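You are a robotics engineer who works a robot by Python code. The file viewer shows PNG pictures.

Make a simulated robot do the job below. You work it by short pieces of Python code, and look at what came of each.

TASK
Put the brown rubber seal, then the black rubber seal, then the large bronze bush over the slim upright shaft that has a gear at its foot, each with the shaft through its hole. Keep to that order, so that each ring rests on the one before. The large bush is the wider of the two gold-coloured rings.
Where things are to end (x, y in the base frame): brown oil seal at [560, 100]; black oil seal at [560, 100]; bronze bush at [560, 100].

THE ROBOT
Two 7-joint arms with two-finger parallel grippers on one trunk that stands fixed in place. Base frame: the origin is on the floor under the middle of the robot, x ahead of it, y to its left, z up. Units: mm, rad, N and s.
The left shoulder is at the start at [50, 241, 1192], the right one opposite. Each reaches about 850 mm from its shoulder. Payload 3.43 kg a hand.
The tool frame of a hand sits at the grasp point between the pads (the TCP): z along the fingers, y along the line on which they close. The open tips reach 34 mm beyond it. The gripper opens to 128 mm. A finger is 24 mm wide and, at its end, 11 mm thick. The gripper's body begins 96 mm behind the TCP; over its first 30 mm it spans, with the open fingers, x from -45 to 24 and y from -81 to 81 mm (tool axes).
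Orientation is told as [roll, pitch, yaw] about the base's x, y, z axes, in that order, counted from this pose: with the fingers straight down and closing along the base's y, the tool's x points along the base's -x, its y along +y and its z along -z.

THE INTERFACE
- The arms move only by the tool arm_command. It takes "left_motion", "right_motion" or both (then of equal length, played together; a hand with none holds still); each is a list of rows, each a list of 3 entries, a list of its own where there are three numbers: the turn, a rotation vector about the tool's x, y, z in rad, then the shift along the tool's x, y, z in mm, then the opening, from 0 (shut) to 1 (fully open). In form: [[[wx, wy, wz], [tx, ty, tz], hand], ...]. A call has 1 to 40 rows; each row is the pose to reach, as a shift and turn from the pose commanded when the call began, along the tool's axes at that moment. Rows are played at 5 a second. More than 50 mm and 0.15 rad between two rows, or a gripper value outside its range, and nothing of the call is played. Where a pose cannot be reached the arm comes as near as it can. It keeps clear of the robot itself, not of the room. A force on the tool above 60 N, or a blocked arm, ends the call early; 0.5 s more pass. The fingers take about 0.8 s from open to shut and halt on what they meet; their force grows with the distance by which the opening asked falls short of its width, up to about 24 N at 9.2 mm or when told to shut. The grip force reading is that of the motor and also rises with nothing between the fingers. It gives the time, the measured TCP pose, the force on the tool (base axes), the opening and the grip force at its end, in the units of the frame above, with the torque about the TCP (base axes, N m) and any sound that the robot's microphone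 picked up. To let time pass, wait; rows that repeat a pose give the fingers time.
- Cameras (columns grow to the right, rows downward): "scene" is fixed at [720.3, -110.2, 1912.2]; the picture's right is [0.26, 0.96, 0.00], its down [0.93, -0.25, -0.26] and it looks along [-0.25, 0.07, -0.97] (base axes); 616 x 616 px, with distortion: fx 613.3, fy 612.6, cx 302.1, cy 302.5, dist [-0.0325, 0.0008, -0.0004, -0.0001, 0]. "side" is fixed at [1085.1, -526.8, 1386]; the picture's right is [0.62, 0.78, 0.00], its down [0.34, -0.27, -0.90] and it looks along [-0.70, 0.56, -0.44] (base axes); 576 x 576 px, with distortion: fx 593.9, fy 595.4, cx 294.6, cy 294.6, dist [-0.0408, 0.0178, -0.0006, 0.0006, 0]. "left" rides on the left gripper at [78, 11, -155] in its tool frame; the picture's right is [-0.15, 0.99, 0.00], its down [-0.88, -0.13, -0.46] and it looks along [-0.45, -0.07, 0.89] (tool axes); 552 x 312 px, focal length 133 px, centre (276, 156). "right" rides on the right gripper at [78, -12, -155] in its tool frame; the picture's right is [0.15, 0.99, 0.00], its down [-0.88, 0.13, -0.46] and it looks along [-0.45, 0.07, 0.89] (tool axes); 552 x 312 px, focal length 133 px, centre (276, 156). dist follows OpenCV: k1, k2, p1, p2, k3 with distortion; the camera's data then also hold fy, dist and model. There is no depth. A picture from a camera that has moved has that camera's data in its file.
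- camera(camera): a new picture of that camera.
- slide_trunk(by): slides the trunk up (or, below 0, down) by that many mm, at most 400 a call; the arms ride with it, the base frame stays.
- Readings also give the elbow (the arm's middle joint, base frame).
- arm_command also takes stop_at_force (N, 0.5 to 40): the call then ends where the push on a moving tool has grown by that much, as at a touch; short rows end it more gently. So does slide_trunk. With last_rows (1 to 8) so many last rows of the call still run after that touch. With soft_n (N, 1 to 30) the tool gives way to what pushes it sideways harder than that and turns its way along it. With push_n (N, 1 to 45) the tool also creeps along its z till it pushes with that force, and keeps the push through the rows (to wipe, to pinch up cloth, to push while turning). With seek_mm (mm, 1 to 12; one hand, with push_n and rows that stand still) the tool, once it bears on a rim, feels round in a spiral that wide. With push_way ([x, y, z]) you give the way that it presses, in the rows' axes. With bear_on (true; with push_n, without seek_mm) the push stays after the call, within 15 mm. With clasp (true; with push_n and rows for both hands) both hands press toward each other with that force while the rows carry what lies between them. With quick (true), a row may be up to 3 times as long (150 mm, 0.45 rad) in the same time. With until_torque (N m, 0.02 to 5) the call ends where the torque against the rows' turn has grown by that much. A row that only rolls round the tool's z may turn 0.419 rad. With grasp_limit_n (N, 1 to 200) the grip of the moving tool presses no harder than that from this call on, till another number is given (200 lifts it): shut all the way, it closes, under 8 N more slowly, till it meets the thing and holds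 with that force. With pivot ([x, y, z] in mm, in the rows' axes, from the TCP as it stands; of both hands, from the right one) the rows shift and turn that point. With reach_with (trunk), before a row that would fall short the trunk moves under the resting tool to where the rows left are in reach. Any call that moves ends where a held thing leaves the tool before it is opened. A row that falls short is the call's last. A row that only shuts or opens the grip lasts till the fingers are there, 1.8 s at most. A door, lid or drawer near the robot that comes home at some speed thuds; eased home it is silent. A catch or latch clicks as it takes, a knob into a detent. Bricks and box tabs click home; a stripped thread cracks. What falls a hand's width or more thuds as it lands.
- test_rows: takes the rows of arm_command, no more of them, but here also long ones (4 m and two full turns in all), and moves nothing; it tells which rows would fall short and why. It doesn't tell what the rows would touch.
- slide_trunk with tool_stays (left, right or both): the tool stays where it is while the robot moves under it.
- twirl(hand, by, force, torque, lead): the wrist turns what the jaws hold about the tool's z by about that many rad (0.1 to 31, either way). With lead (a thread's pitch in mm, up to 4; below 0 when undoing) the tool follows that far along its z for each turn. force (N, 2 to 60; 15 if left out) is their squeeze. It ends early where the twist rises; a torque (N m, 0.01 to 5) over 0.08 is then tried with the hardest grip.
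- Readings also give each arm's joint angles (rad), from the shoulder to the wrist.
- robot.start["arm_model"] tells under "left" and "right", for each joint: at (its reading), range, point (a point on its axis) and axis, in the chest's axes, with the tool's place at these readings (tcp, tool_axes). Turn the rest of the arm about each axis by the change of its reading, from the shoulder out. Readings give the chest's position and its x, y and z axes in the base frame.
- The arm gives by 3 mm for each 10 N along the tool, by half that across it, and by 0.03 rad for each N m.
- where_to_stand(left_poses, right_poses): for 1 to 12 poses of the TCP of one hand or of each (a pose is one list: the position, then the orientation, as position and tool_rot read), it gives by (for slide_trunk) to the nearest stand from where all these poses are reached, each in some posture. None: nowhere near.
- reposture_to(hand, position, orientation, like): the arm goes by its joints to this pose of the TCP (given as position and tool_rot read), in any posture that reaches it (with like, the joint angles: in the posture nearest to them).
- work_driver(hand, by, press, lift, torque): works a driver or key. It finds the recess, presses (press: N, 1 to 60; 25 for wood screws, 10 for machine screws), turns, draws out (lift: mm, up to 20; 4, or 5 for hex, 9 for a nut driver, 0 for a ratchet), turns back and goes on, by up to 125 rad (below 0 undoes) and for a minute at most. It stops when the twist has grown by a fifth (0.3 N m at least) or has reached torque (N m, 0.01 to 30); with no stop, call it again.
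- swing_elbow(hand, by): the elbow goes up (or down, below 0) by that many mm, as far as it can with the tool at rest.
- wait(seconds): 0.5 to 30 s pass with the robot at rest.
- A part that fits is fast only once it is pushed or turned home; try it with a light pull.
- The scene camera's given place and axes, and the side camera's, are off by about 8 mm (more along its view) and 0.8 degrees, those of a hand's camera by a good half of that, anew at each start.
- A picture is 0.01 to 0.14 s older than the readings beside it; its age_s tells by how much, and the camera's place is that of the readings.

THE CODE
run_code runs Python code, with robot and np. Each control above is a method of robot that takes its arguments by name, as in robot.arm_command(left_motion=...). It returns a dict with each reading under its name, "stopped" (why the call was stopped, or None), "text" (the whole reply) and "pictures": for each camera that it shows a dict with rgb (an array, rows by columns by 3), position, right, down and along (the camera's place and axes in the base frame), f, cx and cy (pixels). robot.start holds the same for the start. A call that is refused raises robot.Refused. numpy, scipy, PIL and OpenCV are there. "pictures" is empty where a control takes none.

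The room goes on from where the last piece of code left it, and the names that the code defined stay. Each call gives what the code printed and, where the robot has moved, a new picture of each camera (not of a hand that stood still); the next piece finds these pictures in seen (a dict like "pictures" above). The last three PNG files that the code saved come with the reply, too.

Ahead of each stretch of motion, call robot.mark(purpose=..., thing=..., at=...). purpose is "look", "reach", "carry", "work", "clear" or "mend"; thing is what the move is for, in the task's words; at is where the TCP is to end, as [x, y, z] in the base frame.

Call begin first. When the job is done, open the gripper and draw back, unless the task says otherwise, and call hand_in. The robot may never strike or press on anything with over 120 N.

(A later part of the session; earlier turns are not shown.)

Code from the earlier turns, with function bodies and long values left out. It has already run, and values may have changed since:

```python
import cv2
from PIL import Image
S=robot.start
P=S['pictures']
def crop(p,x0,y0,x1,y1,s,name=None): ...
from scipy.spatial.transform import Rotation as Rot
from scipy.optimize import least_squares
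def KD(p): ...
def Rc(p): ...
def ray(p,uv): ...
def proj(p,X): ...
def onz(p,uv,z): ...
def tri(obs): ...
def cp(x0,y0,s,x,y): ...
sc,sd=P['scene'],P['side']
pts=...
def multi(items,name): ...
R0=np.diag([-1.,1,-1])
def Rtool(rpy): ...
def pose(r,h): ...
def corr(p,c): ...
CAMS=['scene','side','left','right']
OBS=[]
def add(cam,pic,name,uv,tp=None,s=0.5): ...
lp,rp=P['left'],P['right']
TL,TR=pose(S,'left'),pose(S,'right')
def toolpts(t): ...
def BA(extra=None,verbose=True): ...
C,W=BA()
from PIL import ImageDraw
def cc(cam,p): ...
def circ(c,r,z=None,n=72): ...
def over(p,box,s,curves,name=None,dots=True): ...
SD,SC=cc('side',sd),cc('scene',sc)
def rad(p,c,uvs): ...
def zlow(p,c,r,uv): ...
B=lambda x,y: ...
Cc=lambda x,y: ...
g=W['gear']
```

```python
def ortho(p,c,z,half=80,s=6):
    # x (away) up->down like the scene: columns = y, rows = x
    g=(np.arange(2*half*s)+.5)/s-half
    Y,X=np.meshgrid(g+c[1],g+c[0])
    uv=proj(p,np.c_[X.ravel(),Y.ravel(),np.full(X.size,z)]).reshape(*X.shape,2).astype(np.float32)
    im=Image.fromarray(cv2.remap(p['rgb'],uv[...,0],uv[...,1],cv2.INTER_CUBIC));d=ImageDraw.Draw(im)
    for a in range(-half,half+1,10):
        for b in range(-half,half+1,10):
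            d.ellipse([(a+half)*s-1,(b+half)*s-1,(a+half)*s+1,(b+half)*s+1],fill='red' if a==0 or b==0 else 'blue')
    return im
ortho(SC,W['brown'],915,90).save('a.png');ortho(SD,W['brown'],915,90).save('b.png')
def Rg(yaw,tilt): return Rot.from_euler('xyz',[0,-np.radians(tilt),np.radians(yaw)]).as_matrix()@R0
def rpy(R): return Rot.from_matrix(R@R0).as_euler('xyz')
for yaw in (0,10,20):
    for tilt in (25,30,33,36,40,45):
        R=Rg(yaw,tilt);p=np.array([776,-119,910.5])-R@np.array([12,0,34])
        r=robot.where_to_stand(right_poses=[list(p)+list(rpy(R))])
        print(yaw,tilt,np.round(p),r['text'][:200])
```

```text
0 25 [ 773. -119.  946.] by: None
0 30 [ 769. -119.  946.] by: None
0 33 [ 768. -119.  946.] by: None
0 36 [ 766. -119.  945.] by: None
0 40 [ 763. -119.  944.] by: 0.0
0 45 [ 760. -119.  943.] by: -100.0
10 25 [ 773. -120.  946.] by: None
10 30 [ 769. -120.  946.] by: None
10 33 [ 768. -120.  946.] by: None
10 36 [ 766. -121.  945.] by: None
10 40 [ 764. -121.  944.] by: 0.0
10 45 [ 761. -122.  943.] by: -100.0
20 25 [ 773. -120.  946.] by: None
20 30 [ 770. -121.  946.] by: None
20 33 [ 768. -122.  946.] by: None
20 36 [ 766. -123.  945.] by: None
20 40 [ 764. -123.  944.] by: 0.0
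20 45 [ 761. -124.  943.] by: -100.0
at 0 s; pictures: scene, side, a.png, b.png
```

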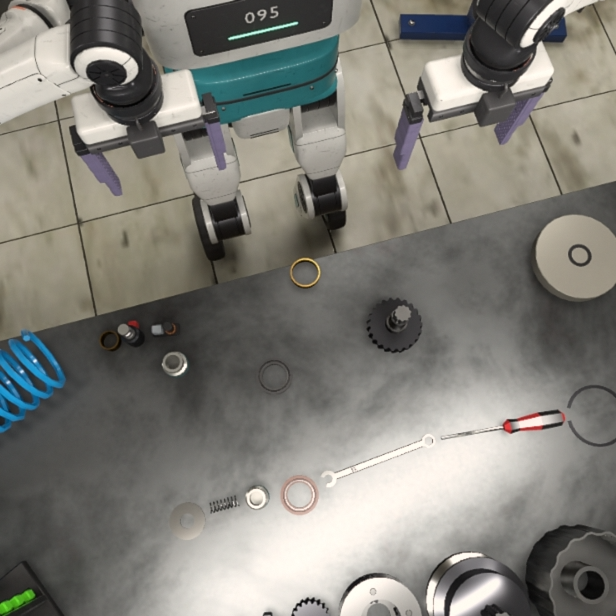

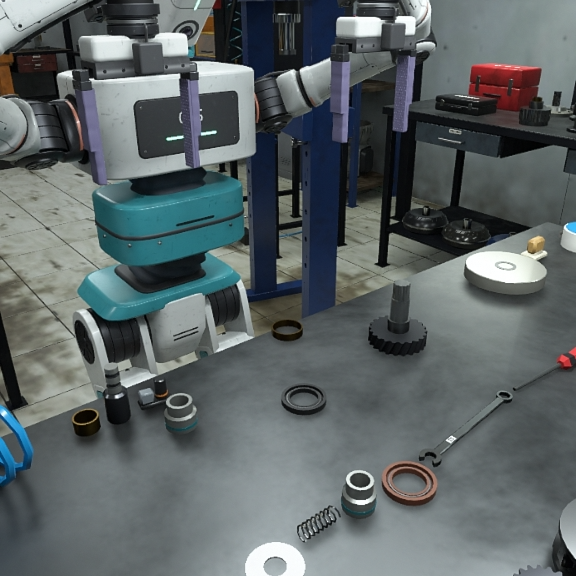

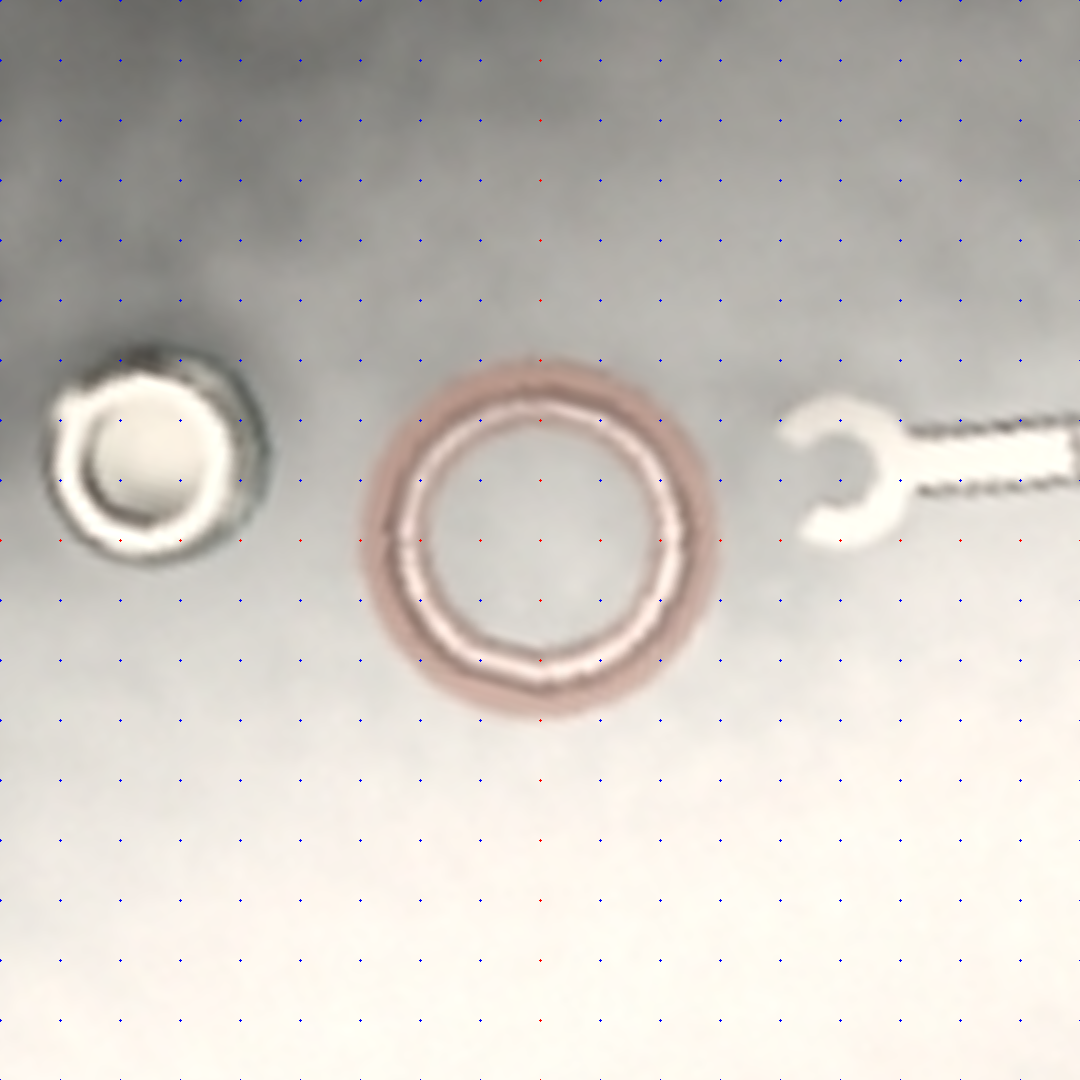

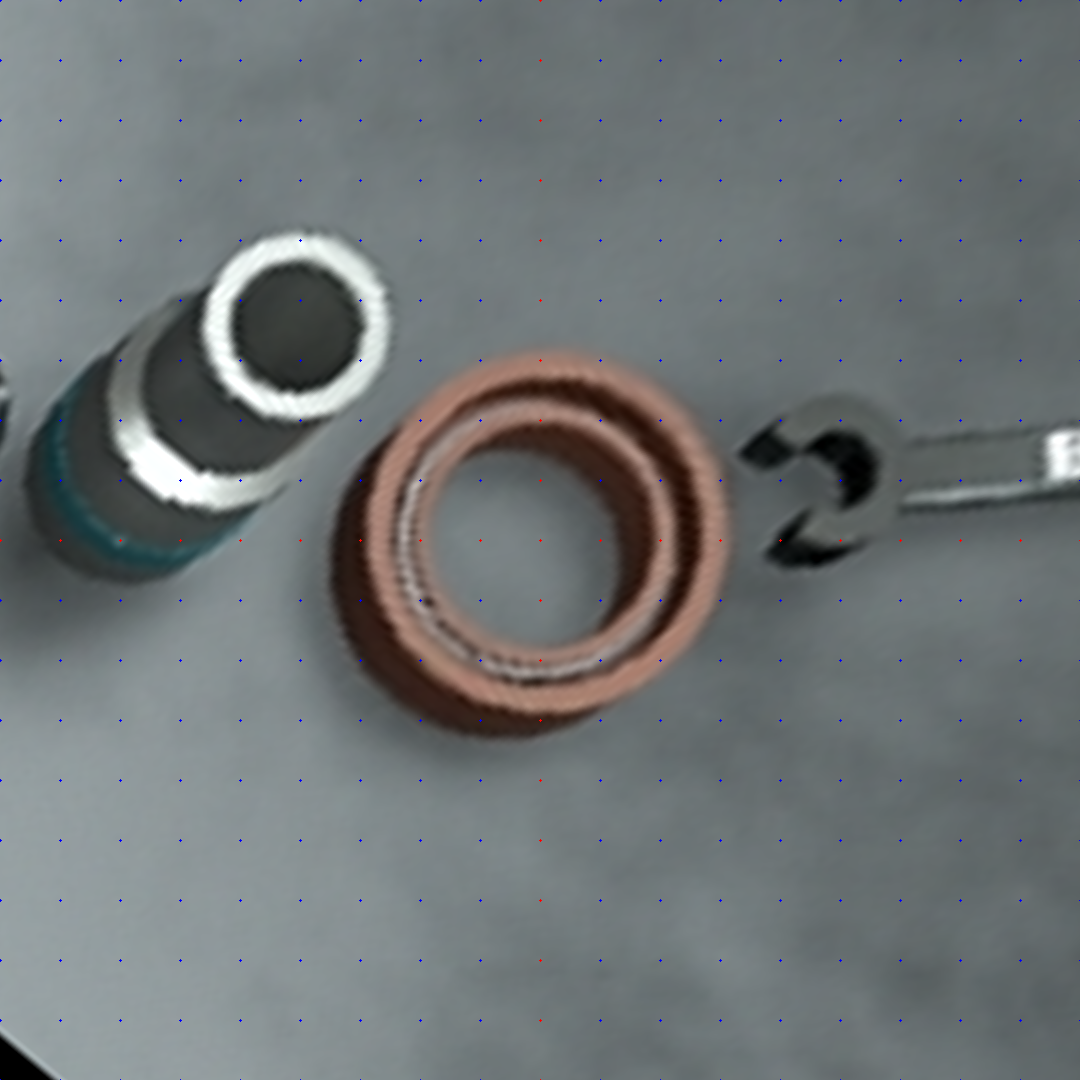

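```python
from scipy.interpolate import PchipInterpolator
last=S
def rows_to(cur,poses):
    p0,Ra=cur
    return [[list(map(float,Rot.from_matrix(Ra.T@R).as_rotvec())),list(map(float,Ra.T@(np.array(p)-p0))),float(g/128)] for p,R,g in poses]
def at(pt,yaw,tilt,off=(11,0,34)):
    R=Rg(yaw,tilt);return np.array(pt,float)-R@np.array(off,float),R
cur=pose(S,'right')
for yaw in (-8,-12):
  for tilt in (38,40,42,44):
    r=robot.test_rows(right_motion=rows_to(cur,[(*at([776,-119,955],yaw,tilt),66),(*at([776,-119,910],yaw,tilt),66)]))
    print(yaw,tilt,r['text'])
```

```text
-8 38 every row is in reach
-8 40 every row is in reach
-8 42 every row is in reach
-8 44 every row is in reach
-12 38 every row is in reach
-12 40 every row is in reach
-12 42 every row is in reach
-12 44 every row is in reach
at 0 s; pictures: scene, side
```

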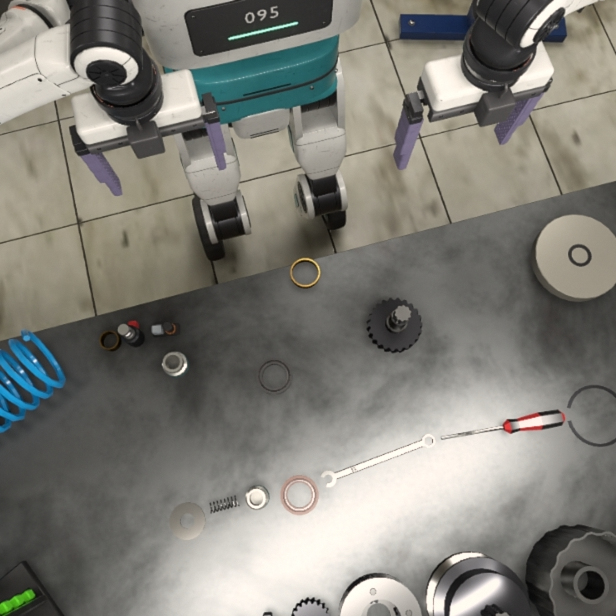

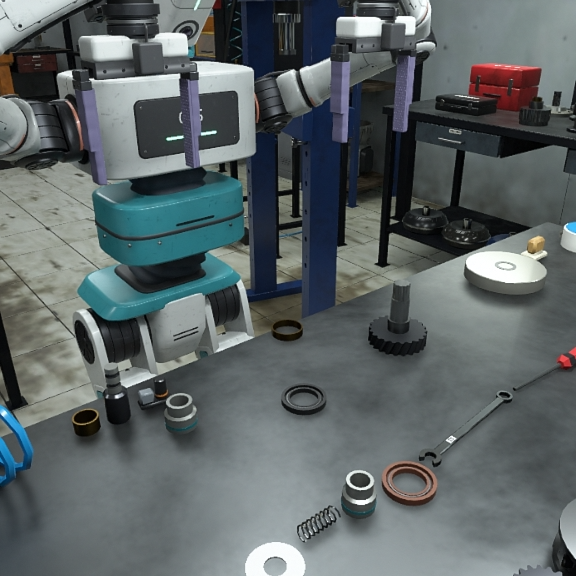

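```python
def path(cur,g0,wps,vmax=42,wmax=0.12,nmin=3,blend=0.12):
    ps=[cur[0]]+[np.array(w[0],float) for w in wps]
    rv=[np.zeros(3)]+[Rot.from_matrix(w[1]@cur[1].T).as_rotvec() for w in wps]
    gs=[g0]+[w[2] for w in wps]
    L=[max(np.linalg.norm(ps[i+1]-ps[i])/vmax,np.linalg.norm(rv[i+1]-rv[i])/wmax,1e-3) for i in range(len(wps))]
    s=np.r_[0,np.cumsum(L)]
    F=PchipInterpolator(s,np.c_[ps,rv,gs])
    n=max(nmin,int(np.ceil(s[-1]+2.0)))
    v=np.minimum(1,np.minimum((np.arange(n)+.7)/2.2,(n-np.arange(n)-.3)/2.6))
    u=np.cumsum(v)/v.sum()*s[-1]
    return [(q[:3],Rot.from_rotvec(q[3:6]).as_matrix()@cur[1],float(np.clip(q[6],0,128))) for q in F(u)]
G={'right':128.,'left':128.}
def show(r,h='right'):
    print(r['stopped'],'t',r['t'],{k[len(h)+1:]:r[k] for k in r if k.startswith(h+'_')},r.get('chest position'))
    for l in r['text'].split('\n'):
        if not l.startswith(('left_','right_','t:','chest','trunk')): print('  >',l)
def play(poses,h='right',**kw):
    global last
    r=robot.arm_command(**{h+'_motion':rows_to(pose(last,h),poses)},**kw)
    last=r;G[h]=poses[-1][2];show(r,h);return r
def go(wps,h='right',vmax=42,wmax=.12,nmin=3,**kw): return play(path(pose(last,h),G[h],wps,vmax,wmax,nmin),h,**kw)
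def test(poses,h='right'): print(len(poses),robot.test_rows(**{h+'_motion':rows_to(pose(last,h),poses)})['text'])
w1=[(*at([640,-130,1060],-8,32),80),(*at([776,-119,955],-10,40),66)]
pp=path(cur,128,w1)
test(pp)
for yaw in (35,50,65):
    test(pp+[(*at([776,-119,910],-10,40),66),(*at([770,-119,970],-10,40),66),(*at([559,103,1030],yaw,40),66),(*at([559,103,933],yaw,40),66)])
```

```text
14 every row is in reach
18 every row is in reach
18 every row is in reach
18 right hand would fall short: row 17, 18 (row 17: joint 7 at its end (1 is at the shoulder); short by 22.0 mm and 0.105 rad; another posture of the arm reaches the last pose; with reach_with the robot looks for a place from which the rows are in reach)
at 0 s; pictures: scene, side
```

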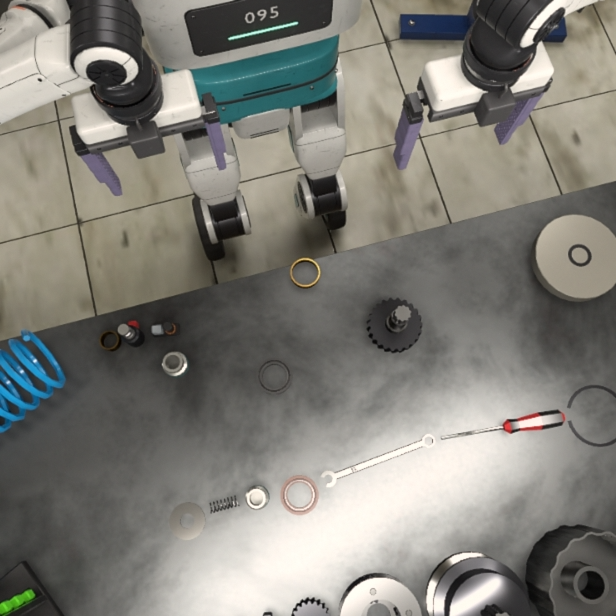

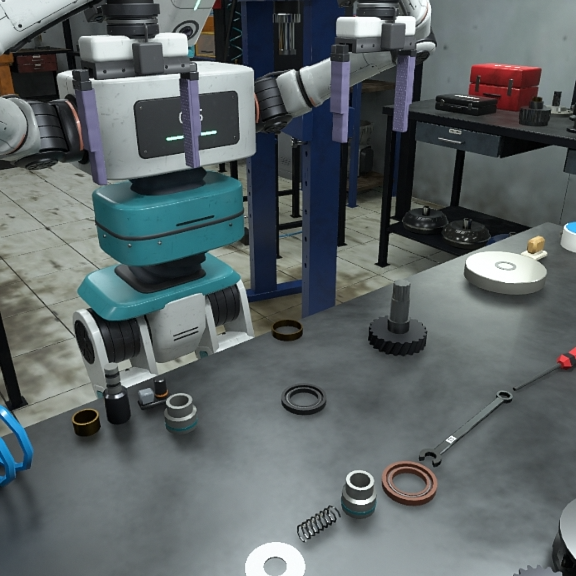

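```python
w1=[(*at([640,-130,1060],-8,32),80),(*at([776,-119,950],-10,40),66)]
robot.mark(purpose='reach',thing='brown rubber seal',at=list(map(float,at([776,-119,910.5],-10,40)[0])))
r=go(w1);print(w1[-1][0],rpy(w1[-1][1]))
```

```text
None t 3.5 {'position': [763.2, -115.6, 983.4], 'tool_rot': [0.002, -0.697, -0.175], 'wrist_force': [-0.7, 0.1, 0.5], 'moment': [-0.02, -0.01, -0.02], 'finger_gap': 65.1, 'grasp_force': 0.0, 'joint angles': [1.604, 0.087, -1.805, 0.728, -1.953, 0.997, -2.135], 'elbow': [362.7, -248.7, 1200.5]} [0.1, -0.3, 1193.2]
  > right joints allow a turn about the tool's z of: [5.411, -0.873]
[ 762.77571604 -116.66820194  983.11617477] [ 0.         -0.6981317  -0.17453293]
at 3 s; pictures: scene, right, side
```

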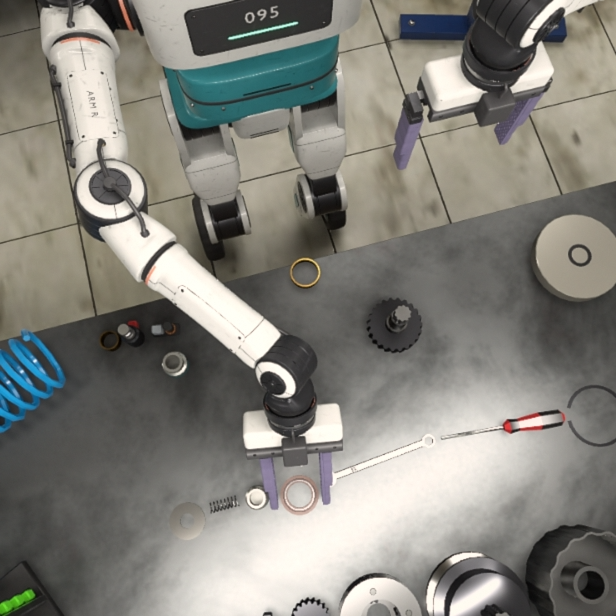

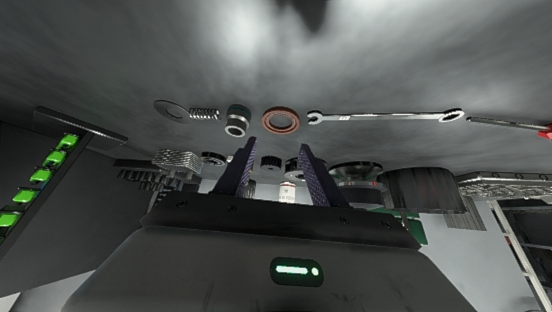

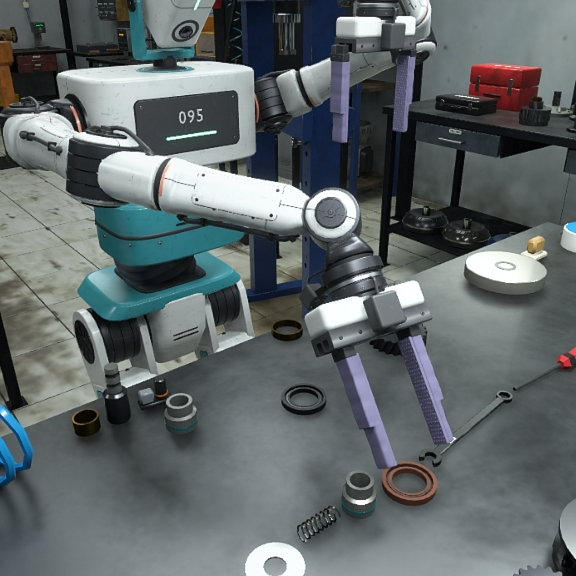

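```python
V1=dict(seen);T1=pose(last,'right')
def fing(T,g,w=11,th=11):
    out=[]
    for s in(-1,1):
        c=np.array([[-w,s*g/2,0],[-w,s*g/2,34],[w,s*g/2,34],[w,s*(g/2+th),34],[-w,s*(g/2+th),34],[-w,s*g/2,34],[-w,s*(g/2+th),34],[-w,s*(g/2+th),0]],float)
        out+= [np.linspace(c[i],c[i+1],8) for i in range(len(c)-1)]
    return np.vstack(out)@T[1].T+T[0]
b=W['brown']
cv=[fing(T1,65.1),circ(b,30,916.3),circ(W['n2'],15.3)]
over(cc('scene',V1['scene']),(240,455,350,535),10,cv,'a.png')
over(cc('side',V1['side']),(335,410,475,520),8,cv,'b.png')
over(cc('right',V1['right']),(215,90,335,180),9,cv,'c.png')
```

```text
at 3 s; pictures: a.png, b.png, c.png
```

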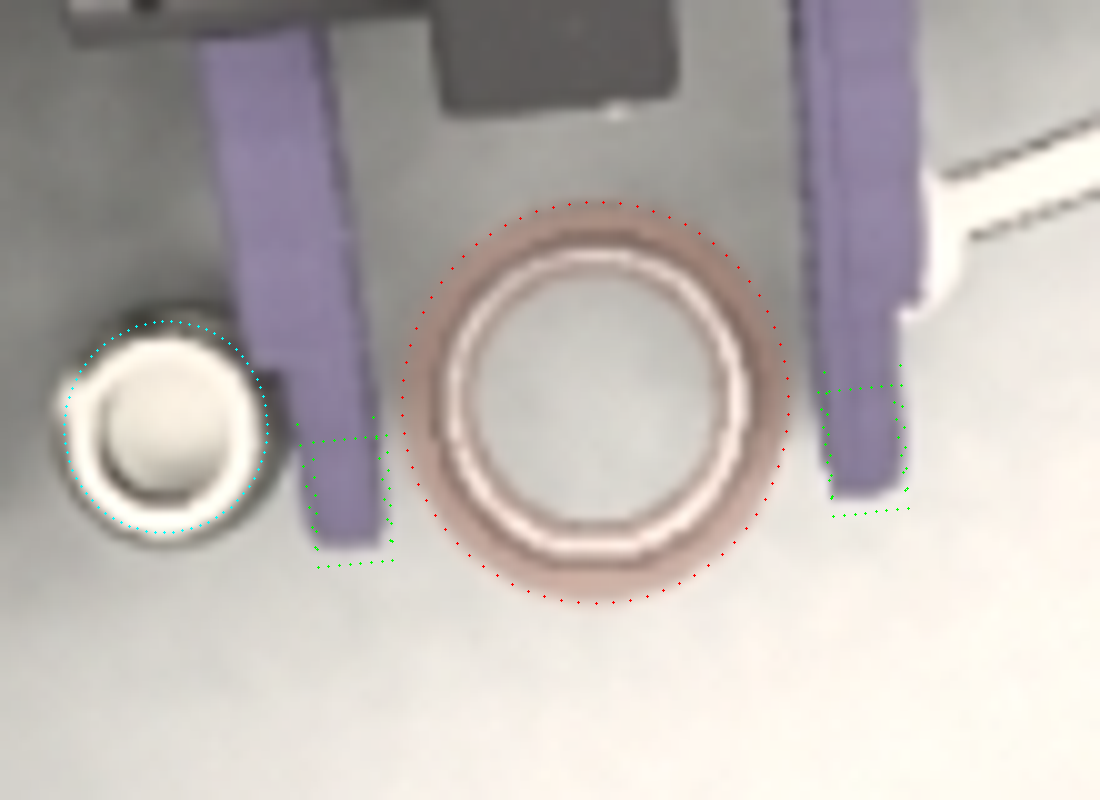

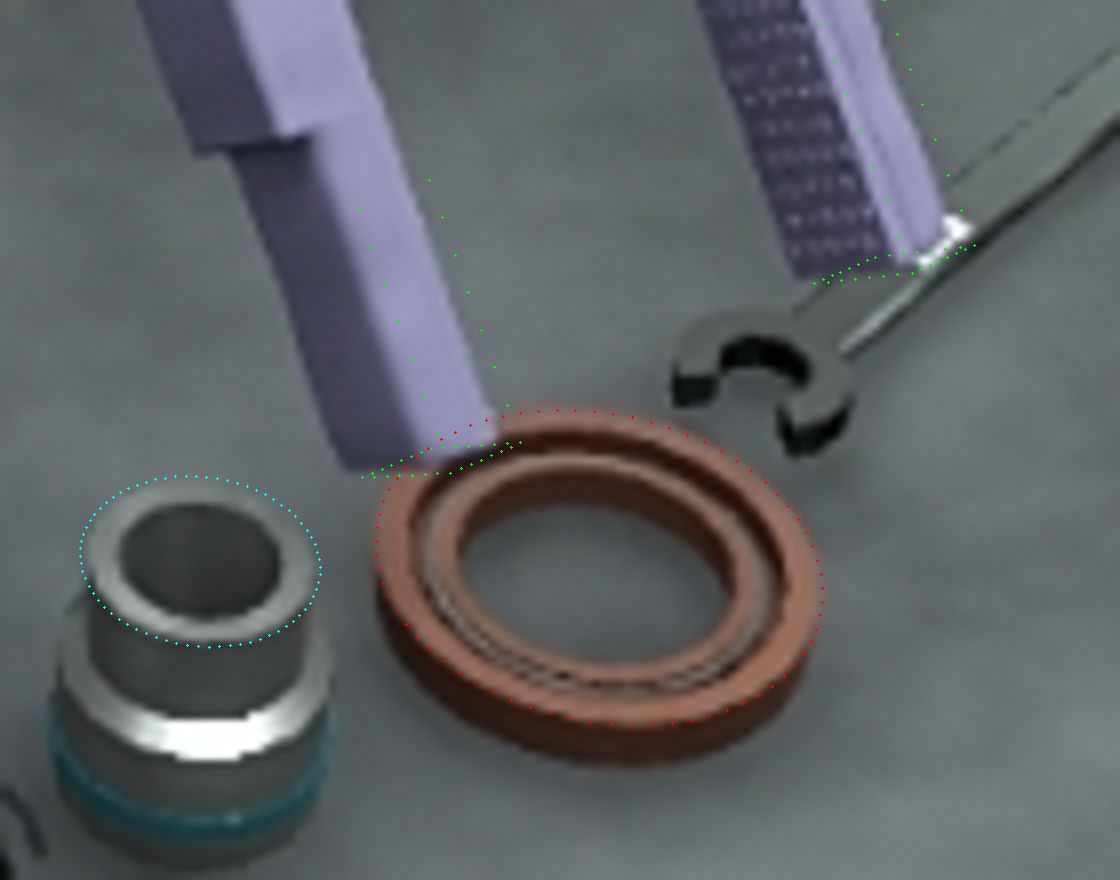

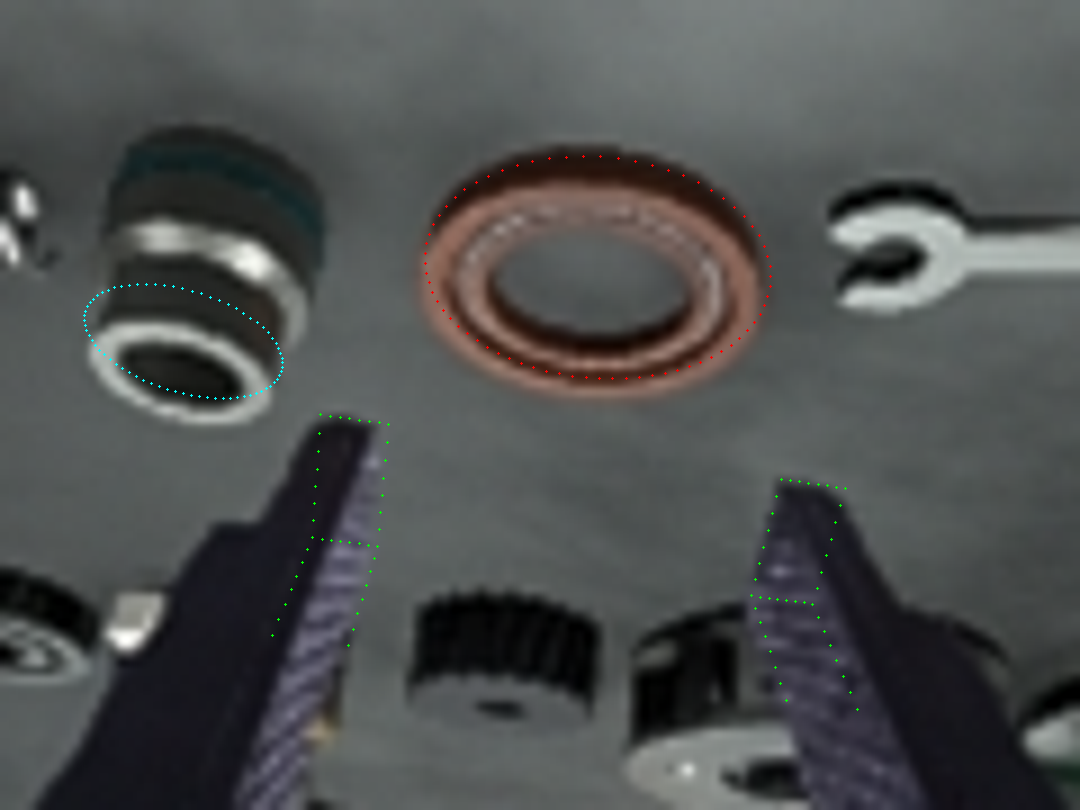

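```python
g=65.6
A=lambda x,y:cp(240,455,10,x,y);B=lambda x,y:cp(335,410,8,x,y);H=lambda x,y:cp(215,90,9,x,y)
add('scene',V1['scene'],(-11,-g/2-5,34),A(346,547),T1);add('scene',V1['scene'],(-11,g/2+5,34),A(863,497),T1)
add('side',V1['side'],(-11,-g/2-5,34),B(460,455),T1);add('side',V1['side'],(-11,g/2+5,34),B(925,254),T1)
add('side',V1['side'],(11,-g/2-10,34),B(343,470),T1);add('side',V1['side'],(11,g/2,34),B(797,279),T1)
add('right',V1['right'],(11,-g/2-5,34),H(346,418),T1);add('right',V1['right'],(11,g/2+5,34),H(810,484),T1)
add('right',V1['right'],'brown',H(592,289));add('right',V1['right'],'n2',H(182,373))
C,W=BA()
cv=[fing(T1,65.1),circ(W['brown'],30,W['brown'][2]+.6),circ(W['n2'],14.5)]
over(cc('scene',V1['scene']),(240,455,350,535),10,cv,'a.png')
over(cc('side',V1['side']),(335,410,475,520),8,cv,'b.png')
over(cc('right',V1['right']),(215,90,335,180),9,cv,'c.png')
```

```text
scene [ 7.1 -1.9  1.2] [-1.02  0.29  0.05]
side [-1.4  2.7  7. ] [-0.1   0.46  0.14]
left [ 0.3  3.2 -0.9] [-0.3   0.02  0.02]
right [-3.8 -3.2  3.9] [-0.4   0.26 -0.01]
[ -23.6   53.3   29.3 -104.2   11.3   34. ]
black [ 587.7 -109.1  915.5] [0.8 0.7 1.1]
brown [ 778.9 -118.6  916.3] [0.5 0.5 0.7]
bush [433.5 -14.6 920.7] [0.9 0.8 1.3]
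gear [560.2 103.1 931. ] [0.7 0.7 1.2]
n1 [ 528.3 -259.   944.6] [0.8 0.6 1. ]
n2 [ 764.7 -182.2  945.4] [0.6 0.6 0.7]
oring [530.  438.2 935.5] [1.3 2.  2.2]
pin [ 467.4 -314.9  986.4] [1.  0.6 1.1]
sb [ 461.9 -354.6  926.4] [1.1 0.7 1.3]
top [ 560.2  103.1 1010.5] [0.7 0.7 1. ]
rms 0.6485390260151868 [('scene', 'n2', array([0.2, 0.9])), ('side', 'f-', array([ 1. , -0.1])), ('scene', 'f+', array([-0.9, -0.3])), ('scene', 'f+', array([-0.8,  0. ]))]
at 3 s; pictures: a.png, b.png, c.png
```

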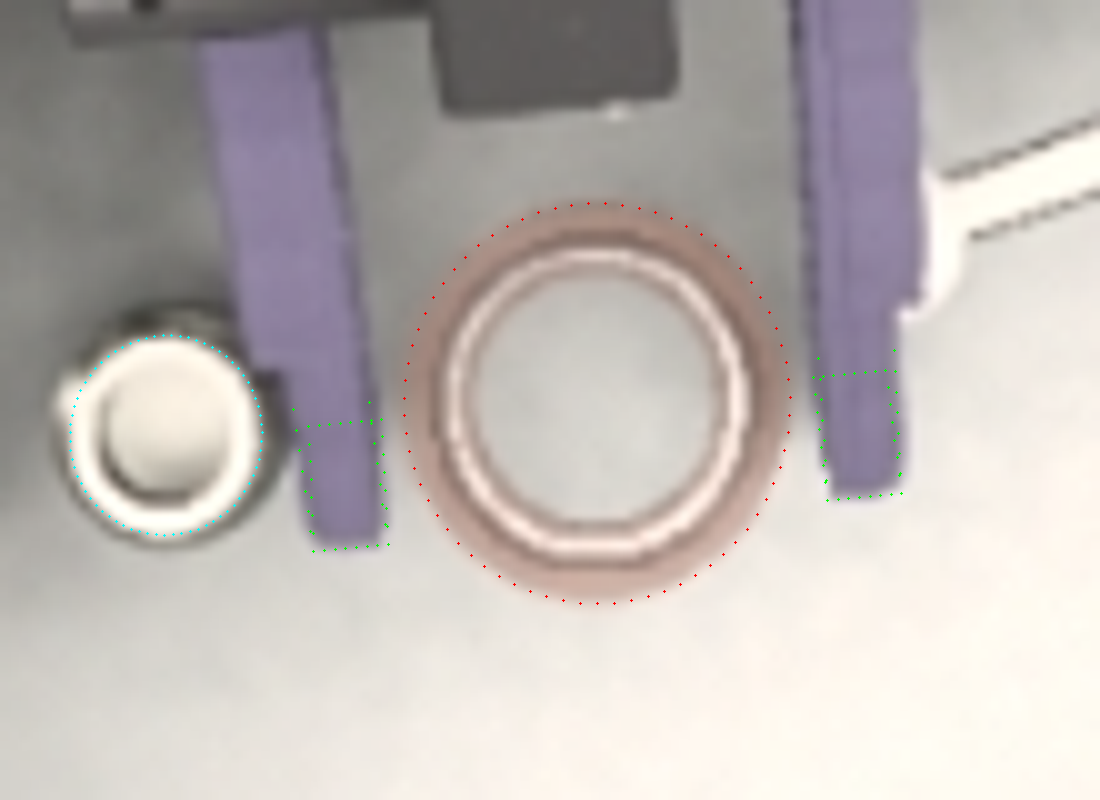

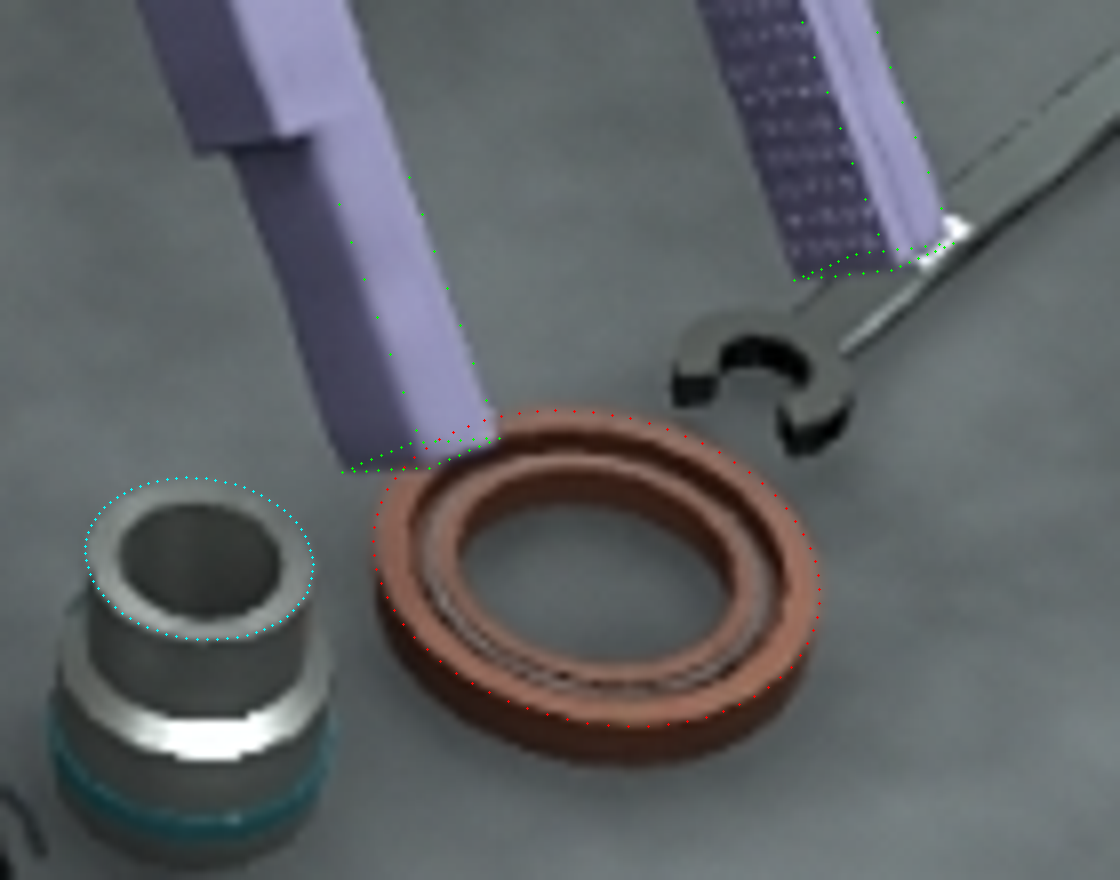

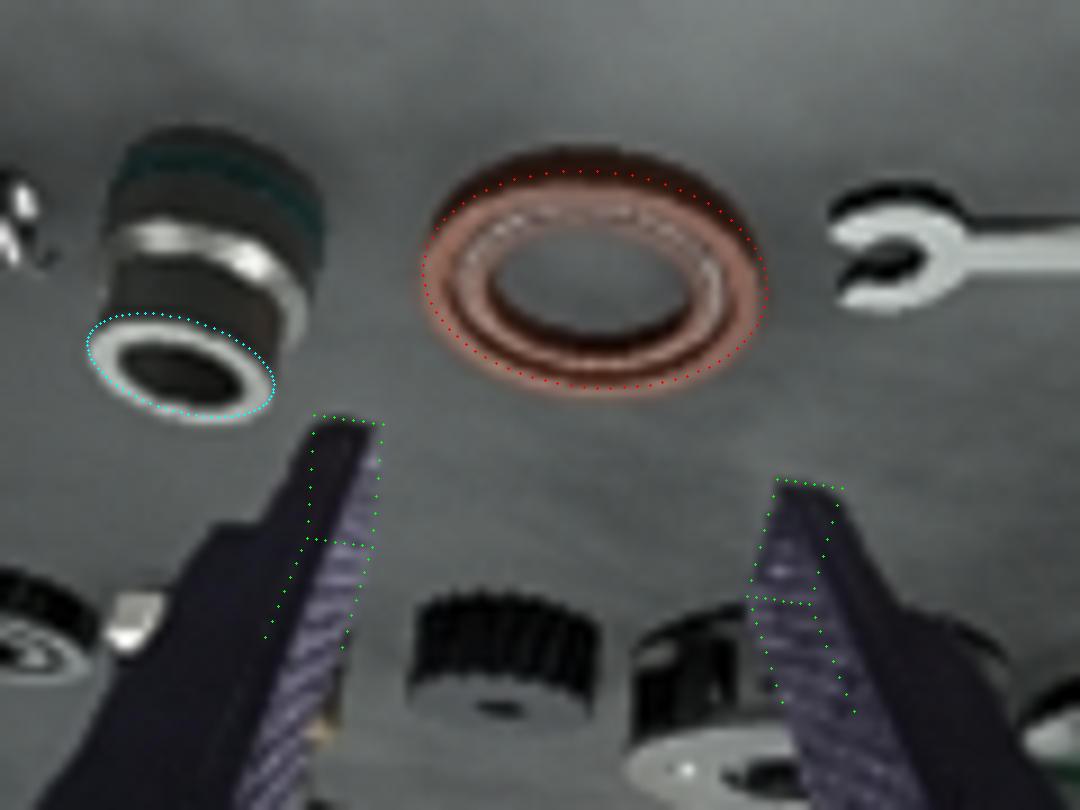

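```python
r=go([(*at([778.8,-118.5,936],-10,40),66),(*at([778.8,-118.5,910.6],-10,40),66)],vmax=6,stop_at_force=4)
T=pose(last,'right');print(T[0]+T[1]@[11,0,34])
def views(cv,ctr,V=None,hs=(55,65,60),ss=(9,8,9)):
    V=V or {k:robot.camera(camera=k)['pictures'][k] for k in('scene','side','right')}
    for k,n,h,s in zip(('scene','side','right'),'abc',hs,ss):
        p=cc(k,V[k]);u=np.round(proj(p,ctr)[0]).astype(int);box=(int(u[0]-h),int(u[1]-h*.8),int(u[0]+h),int(u[1]+h*.8))
        over(p,box,s,cv,n+'.png');print(k,box,s)
    return V
V2=views([fing(T,66)],W['brown'])
```

```text
None t 5.6 {'position': [765.0, -116.6, 944.1], 'tool_rot': [0.002, -0.697, -0.177], 'wrist_force': [0.1, 0.7, 1.3], 'moment': [0.01, -0.04, 0.02], 'finger_gap': 65.1, 'grasp_force': 0.1, 'joint angles': [1.536, 0.061, -1.824, 0.668, -1.977, 0.932, -2.124], 'elbow': [359.3, -240.7, 1177.6]} [-0.0, -0.3, 1193.3]
  > right joints allow a turn about the tool's z of: [5.411, -0.873]
[ 778.19352075 -118.89087053  910.96870177]
scene (244, 451, 354, 539) 9
side (344, 428, 474, 532) 8
right (218, 95, 338, 191) 9
at 6 s; pictures: scene, right, side, a.png, b.png, c.png
```

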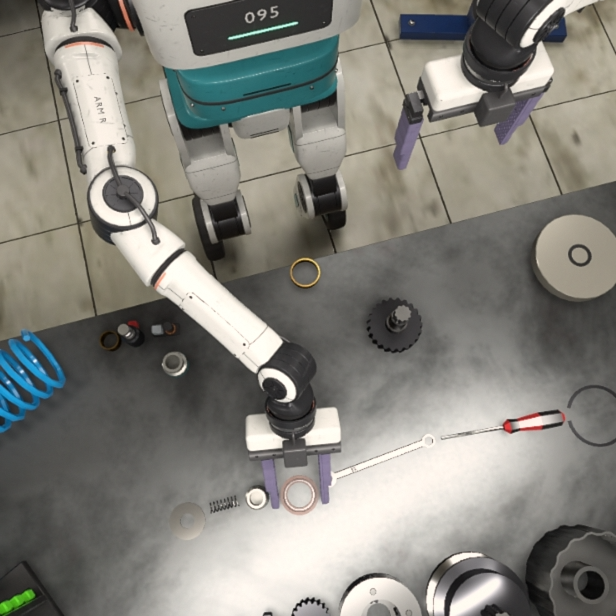

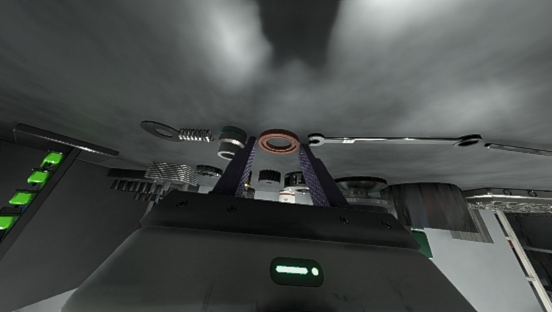

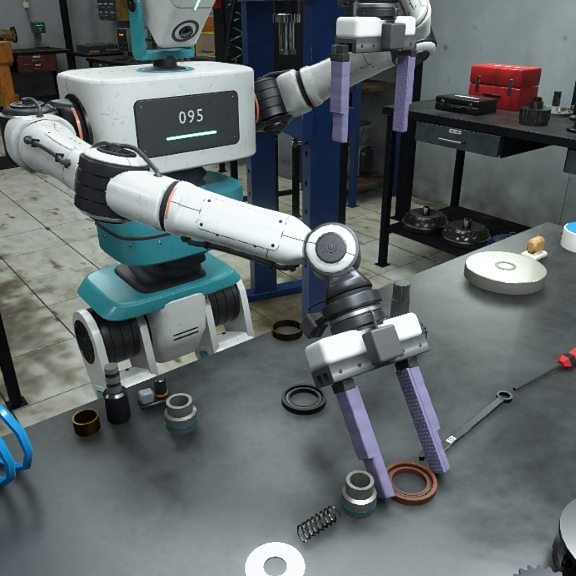

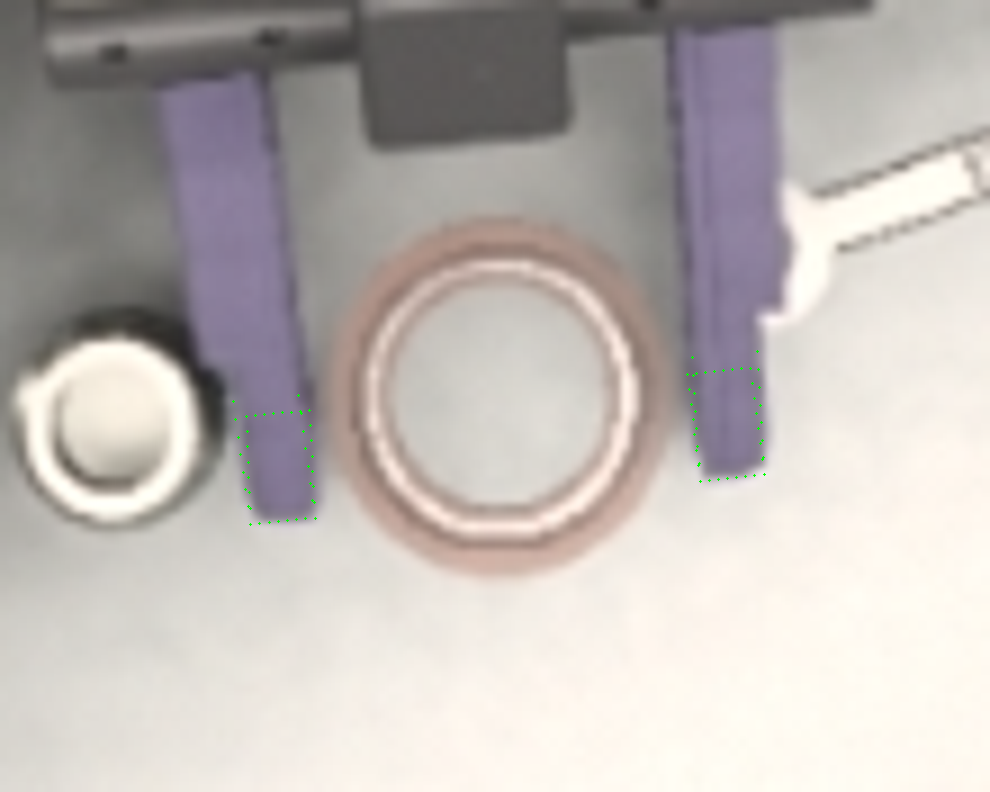

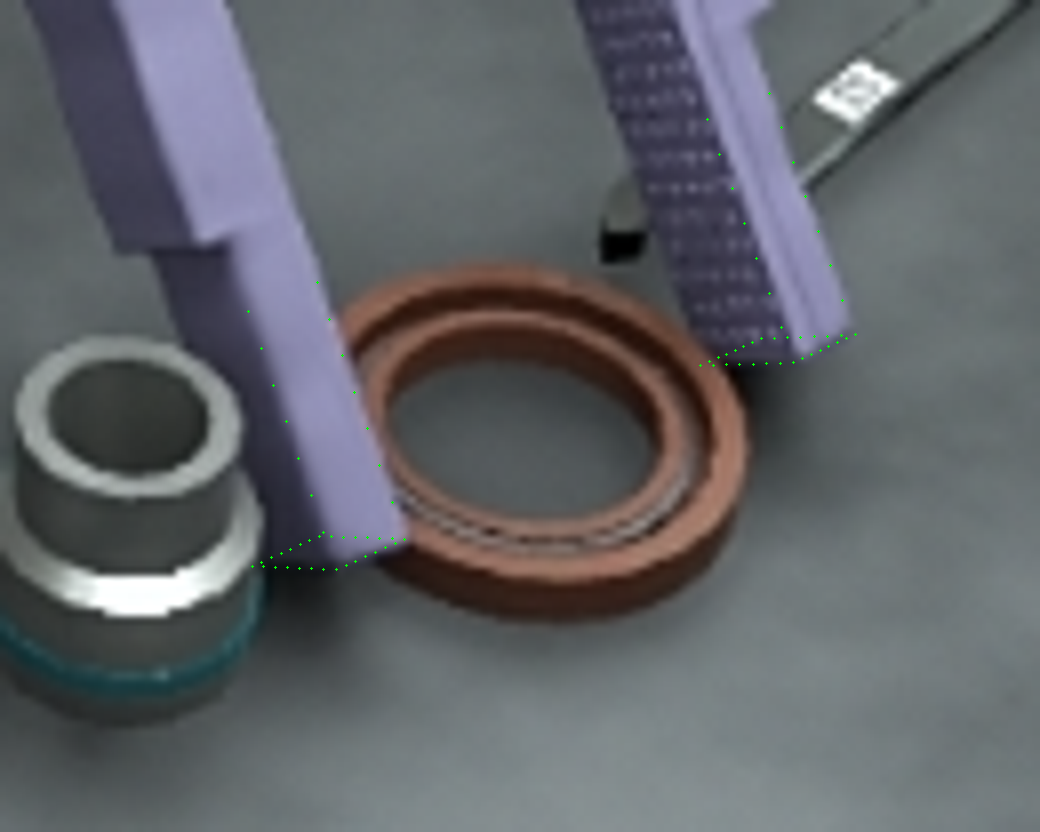

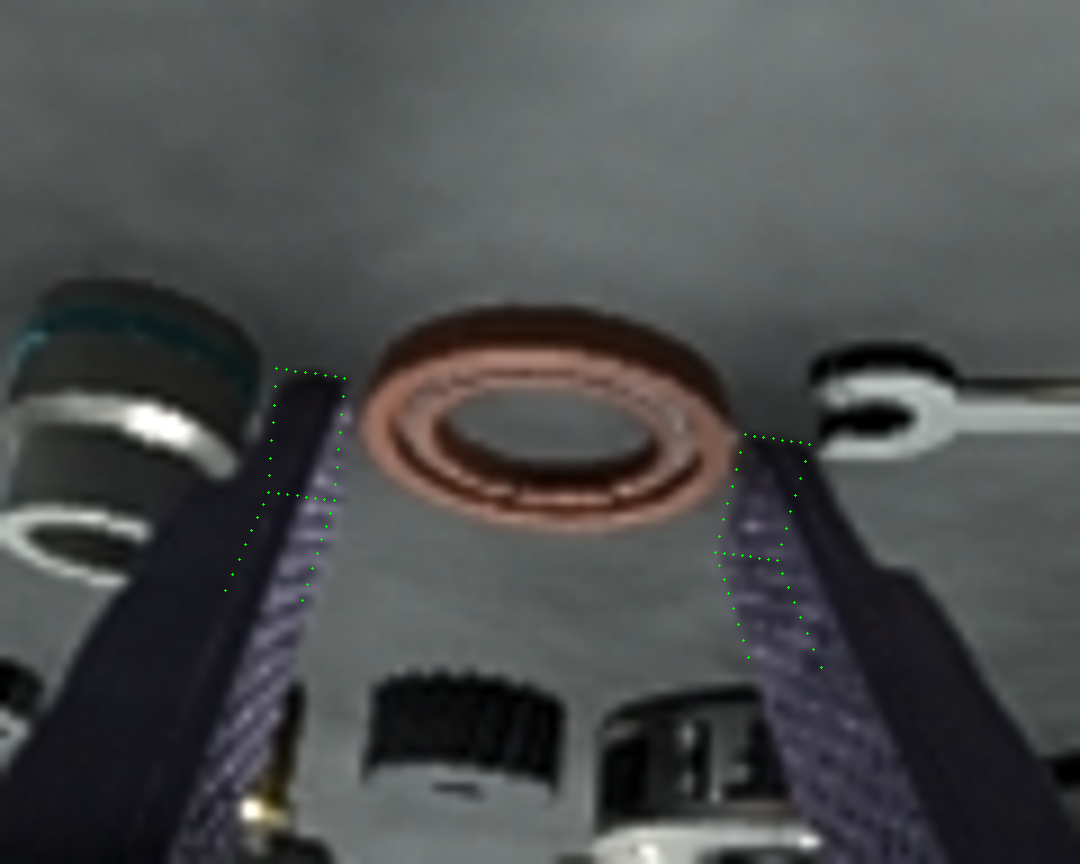

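```python
b=np.array([779.4,-118.6,918.])
views([fing(T,66),circ(b,30),circ(b,30,910),circ(b,19,917),circ(b,19,910)],b,V2,hs=(35,45,35),ss=(12,11,14));
```

```text
scene (264, 467, 334, 523) 12
side (364, 443, 454, 515) 11
right (243, 116, 313, 172) 14
at 6 s; pictures: a.png, b.png, c.png
```

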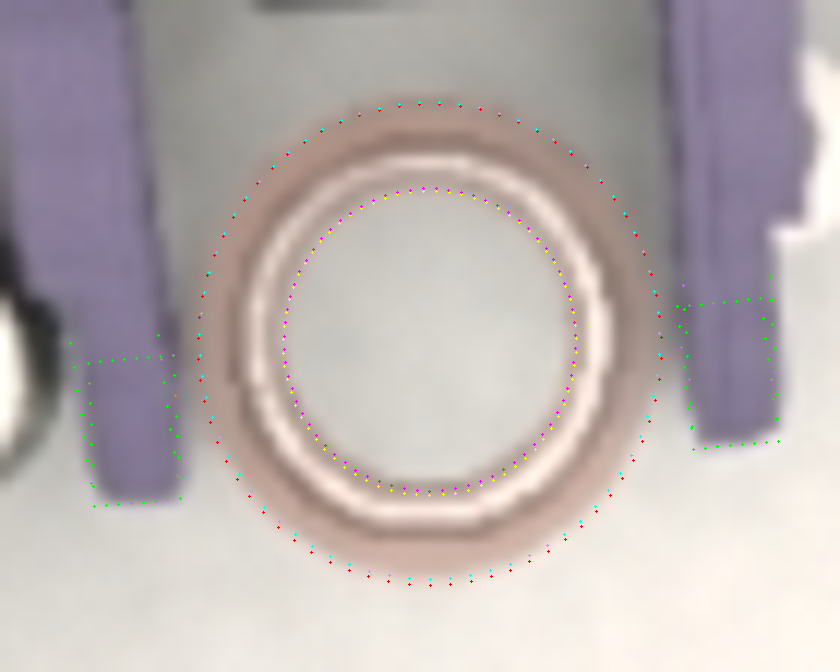

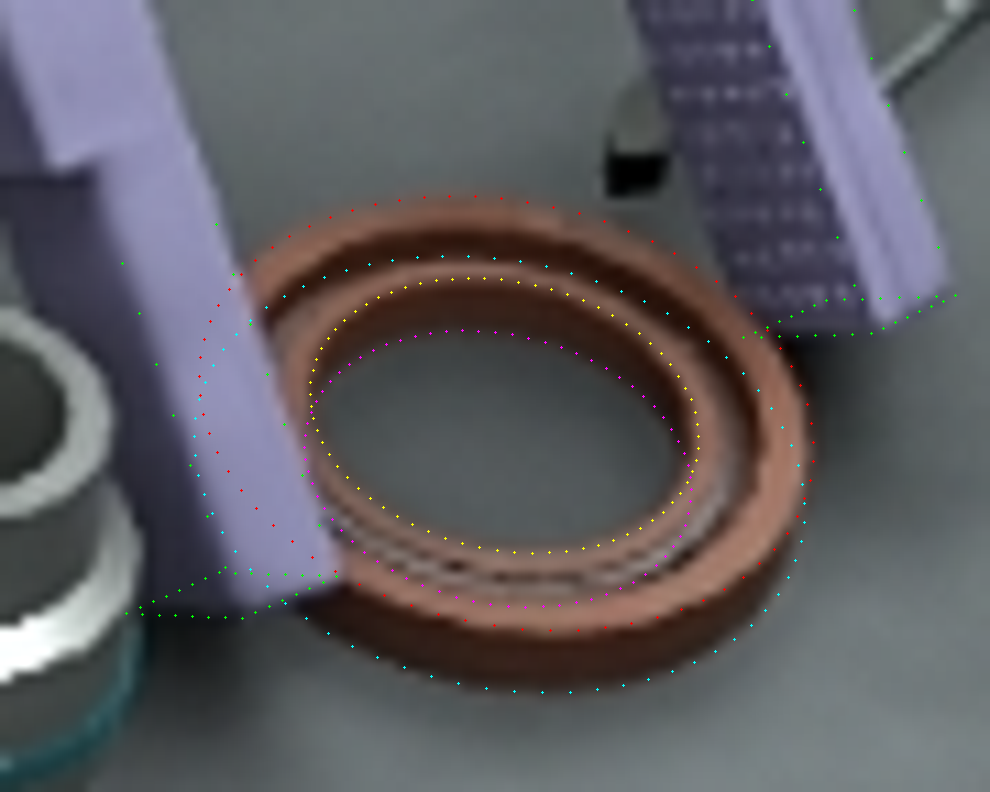

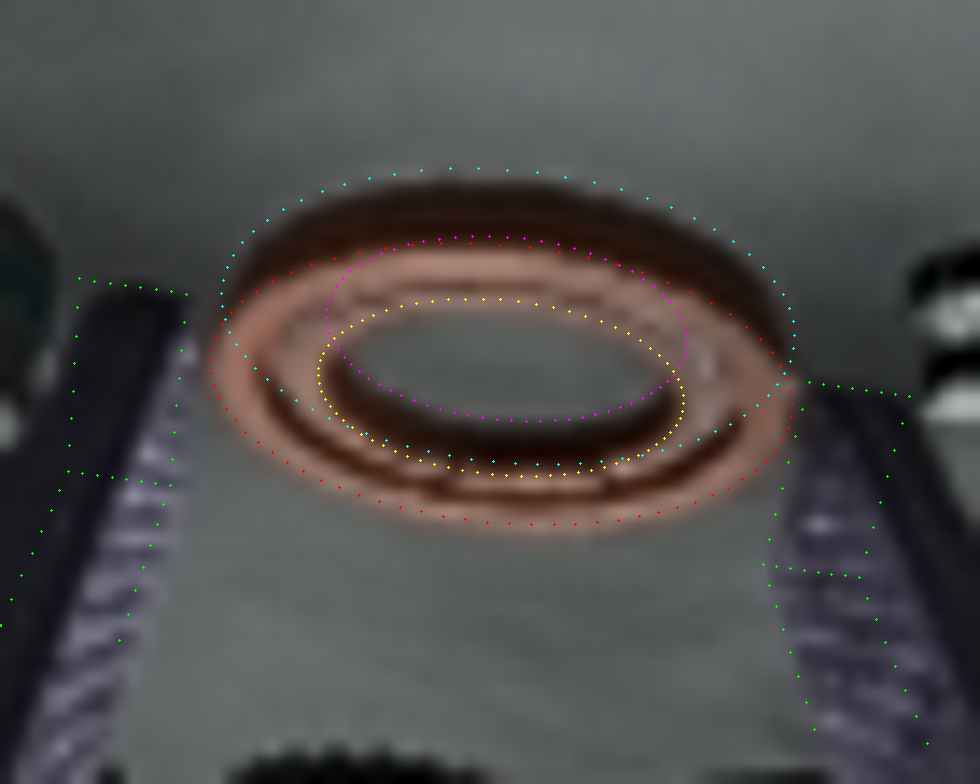

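```python
def grip(g,h='right',**kw):
    global last
    last=robot.arm_command(**{h+'_motion':[[[0,0,0],[0,0,0],g/128]]},**kw);G[h]=g;show(last,h);return last
r=grip(0)
T=pose(last,'right')
V3=views([fing(T,60),circ(b,30),circ(b,30,910)],b,hs=(35,45,35),ss=(12,11,14));
```

```text
None t 6.8 {'position': [765.3, -116.4, 944.0], 'tool_rot': [0.0, -0.698, -0.176], 'wrist_force': [-0.2, 0.2, -0.5], 'mean force': [-0.16, 0.11, 0.42], 'moment': [0.02, -0.01, -0.01], 'finger_gap': 58.7, 'grasp_force': 23.9, 'joint angles': [1.536, 0.058, -1.826, 0.665, -1.979, 0.934, -2.122], 'elbow': [361.7, -237.3, 1178.0]} [-0.0, -0.3, 1193.2]
  > right joints allow a turn about the tool's z of: [5.411, -0.873]
scene (264, 467, 334, 523) 12
side (364, 443, 454, 515) 11
right (244, 115, 314, 171) 14
at 7 s; pictures: scene, right, side, a.png, b.png, c.png
```

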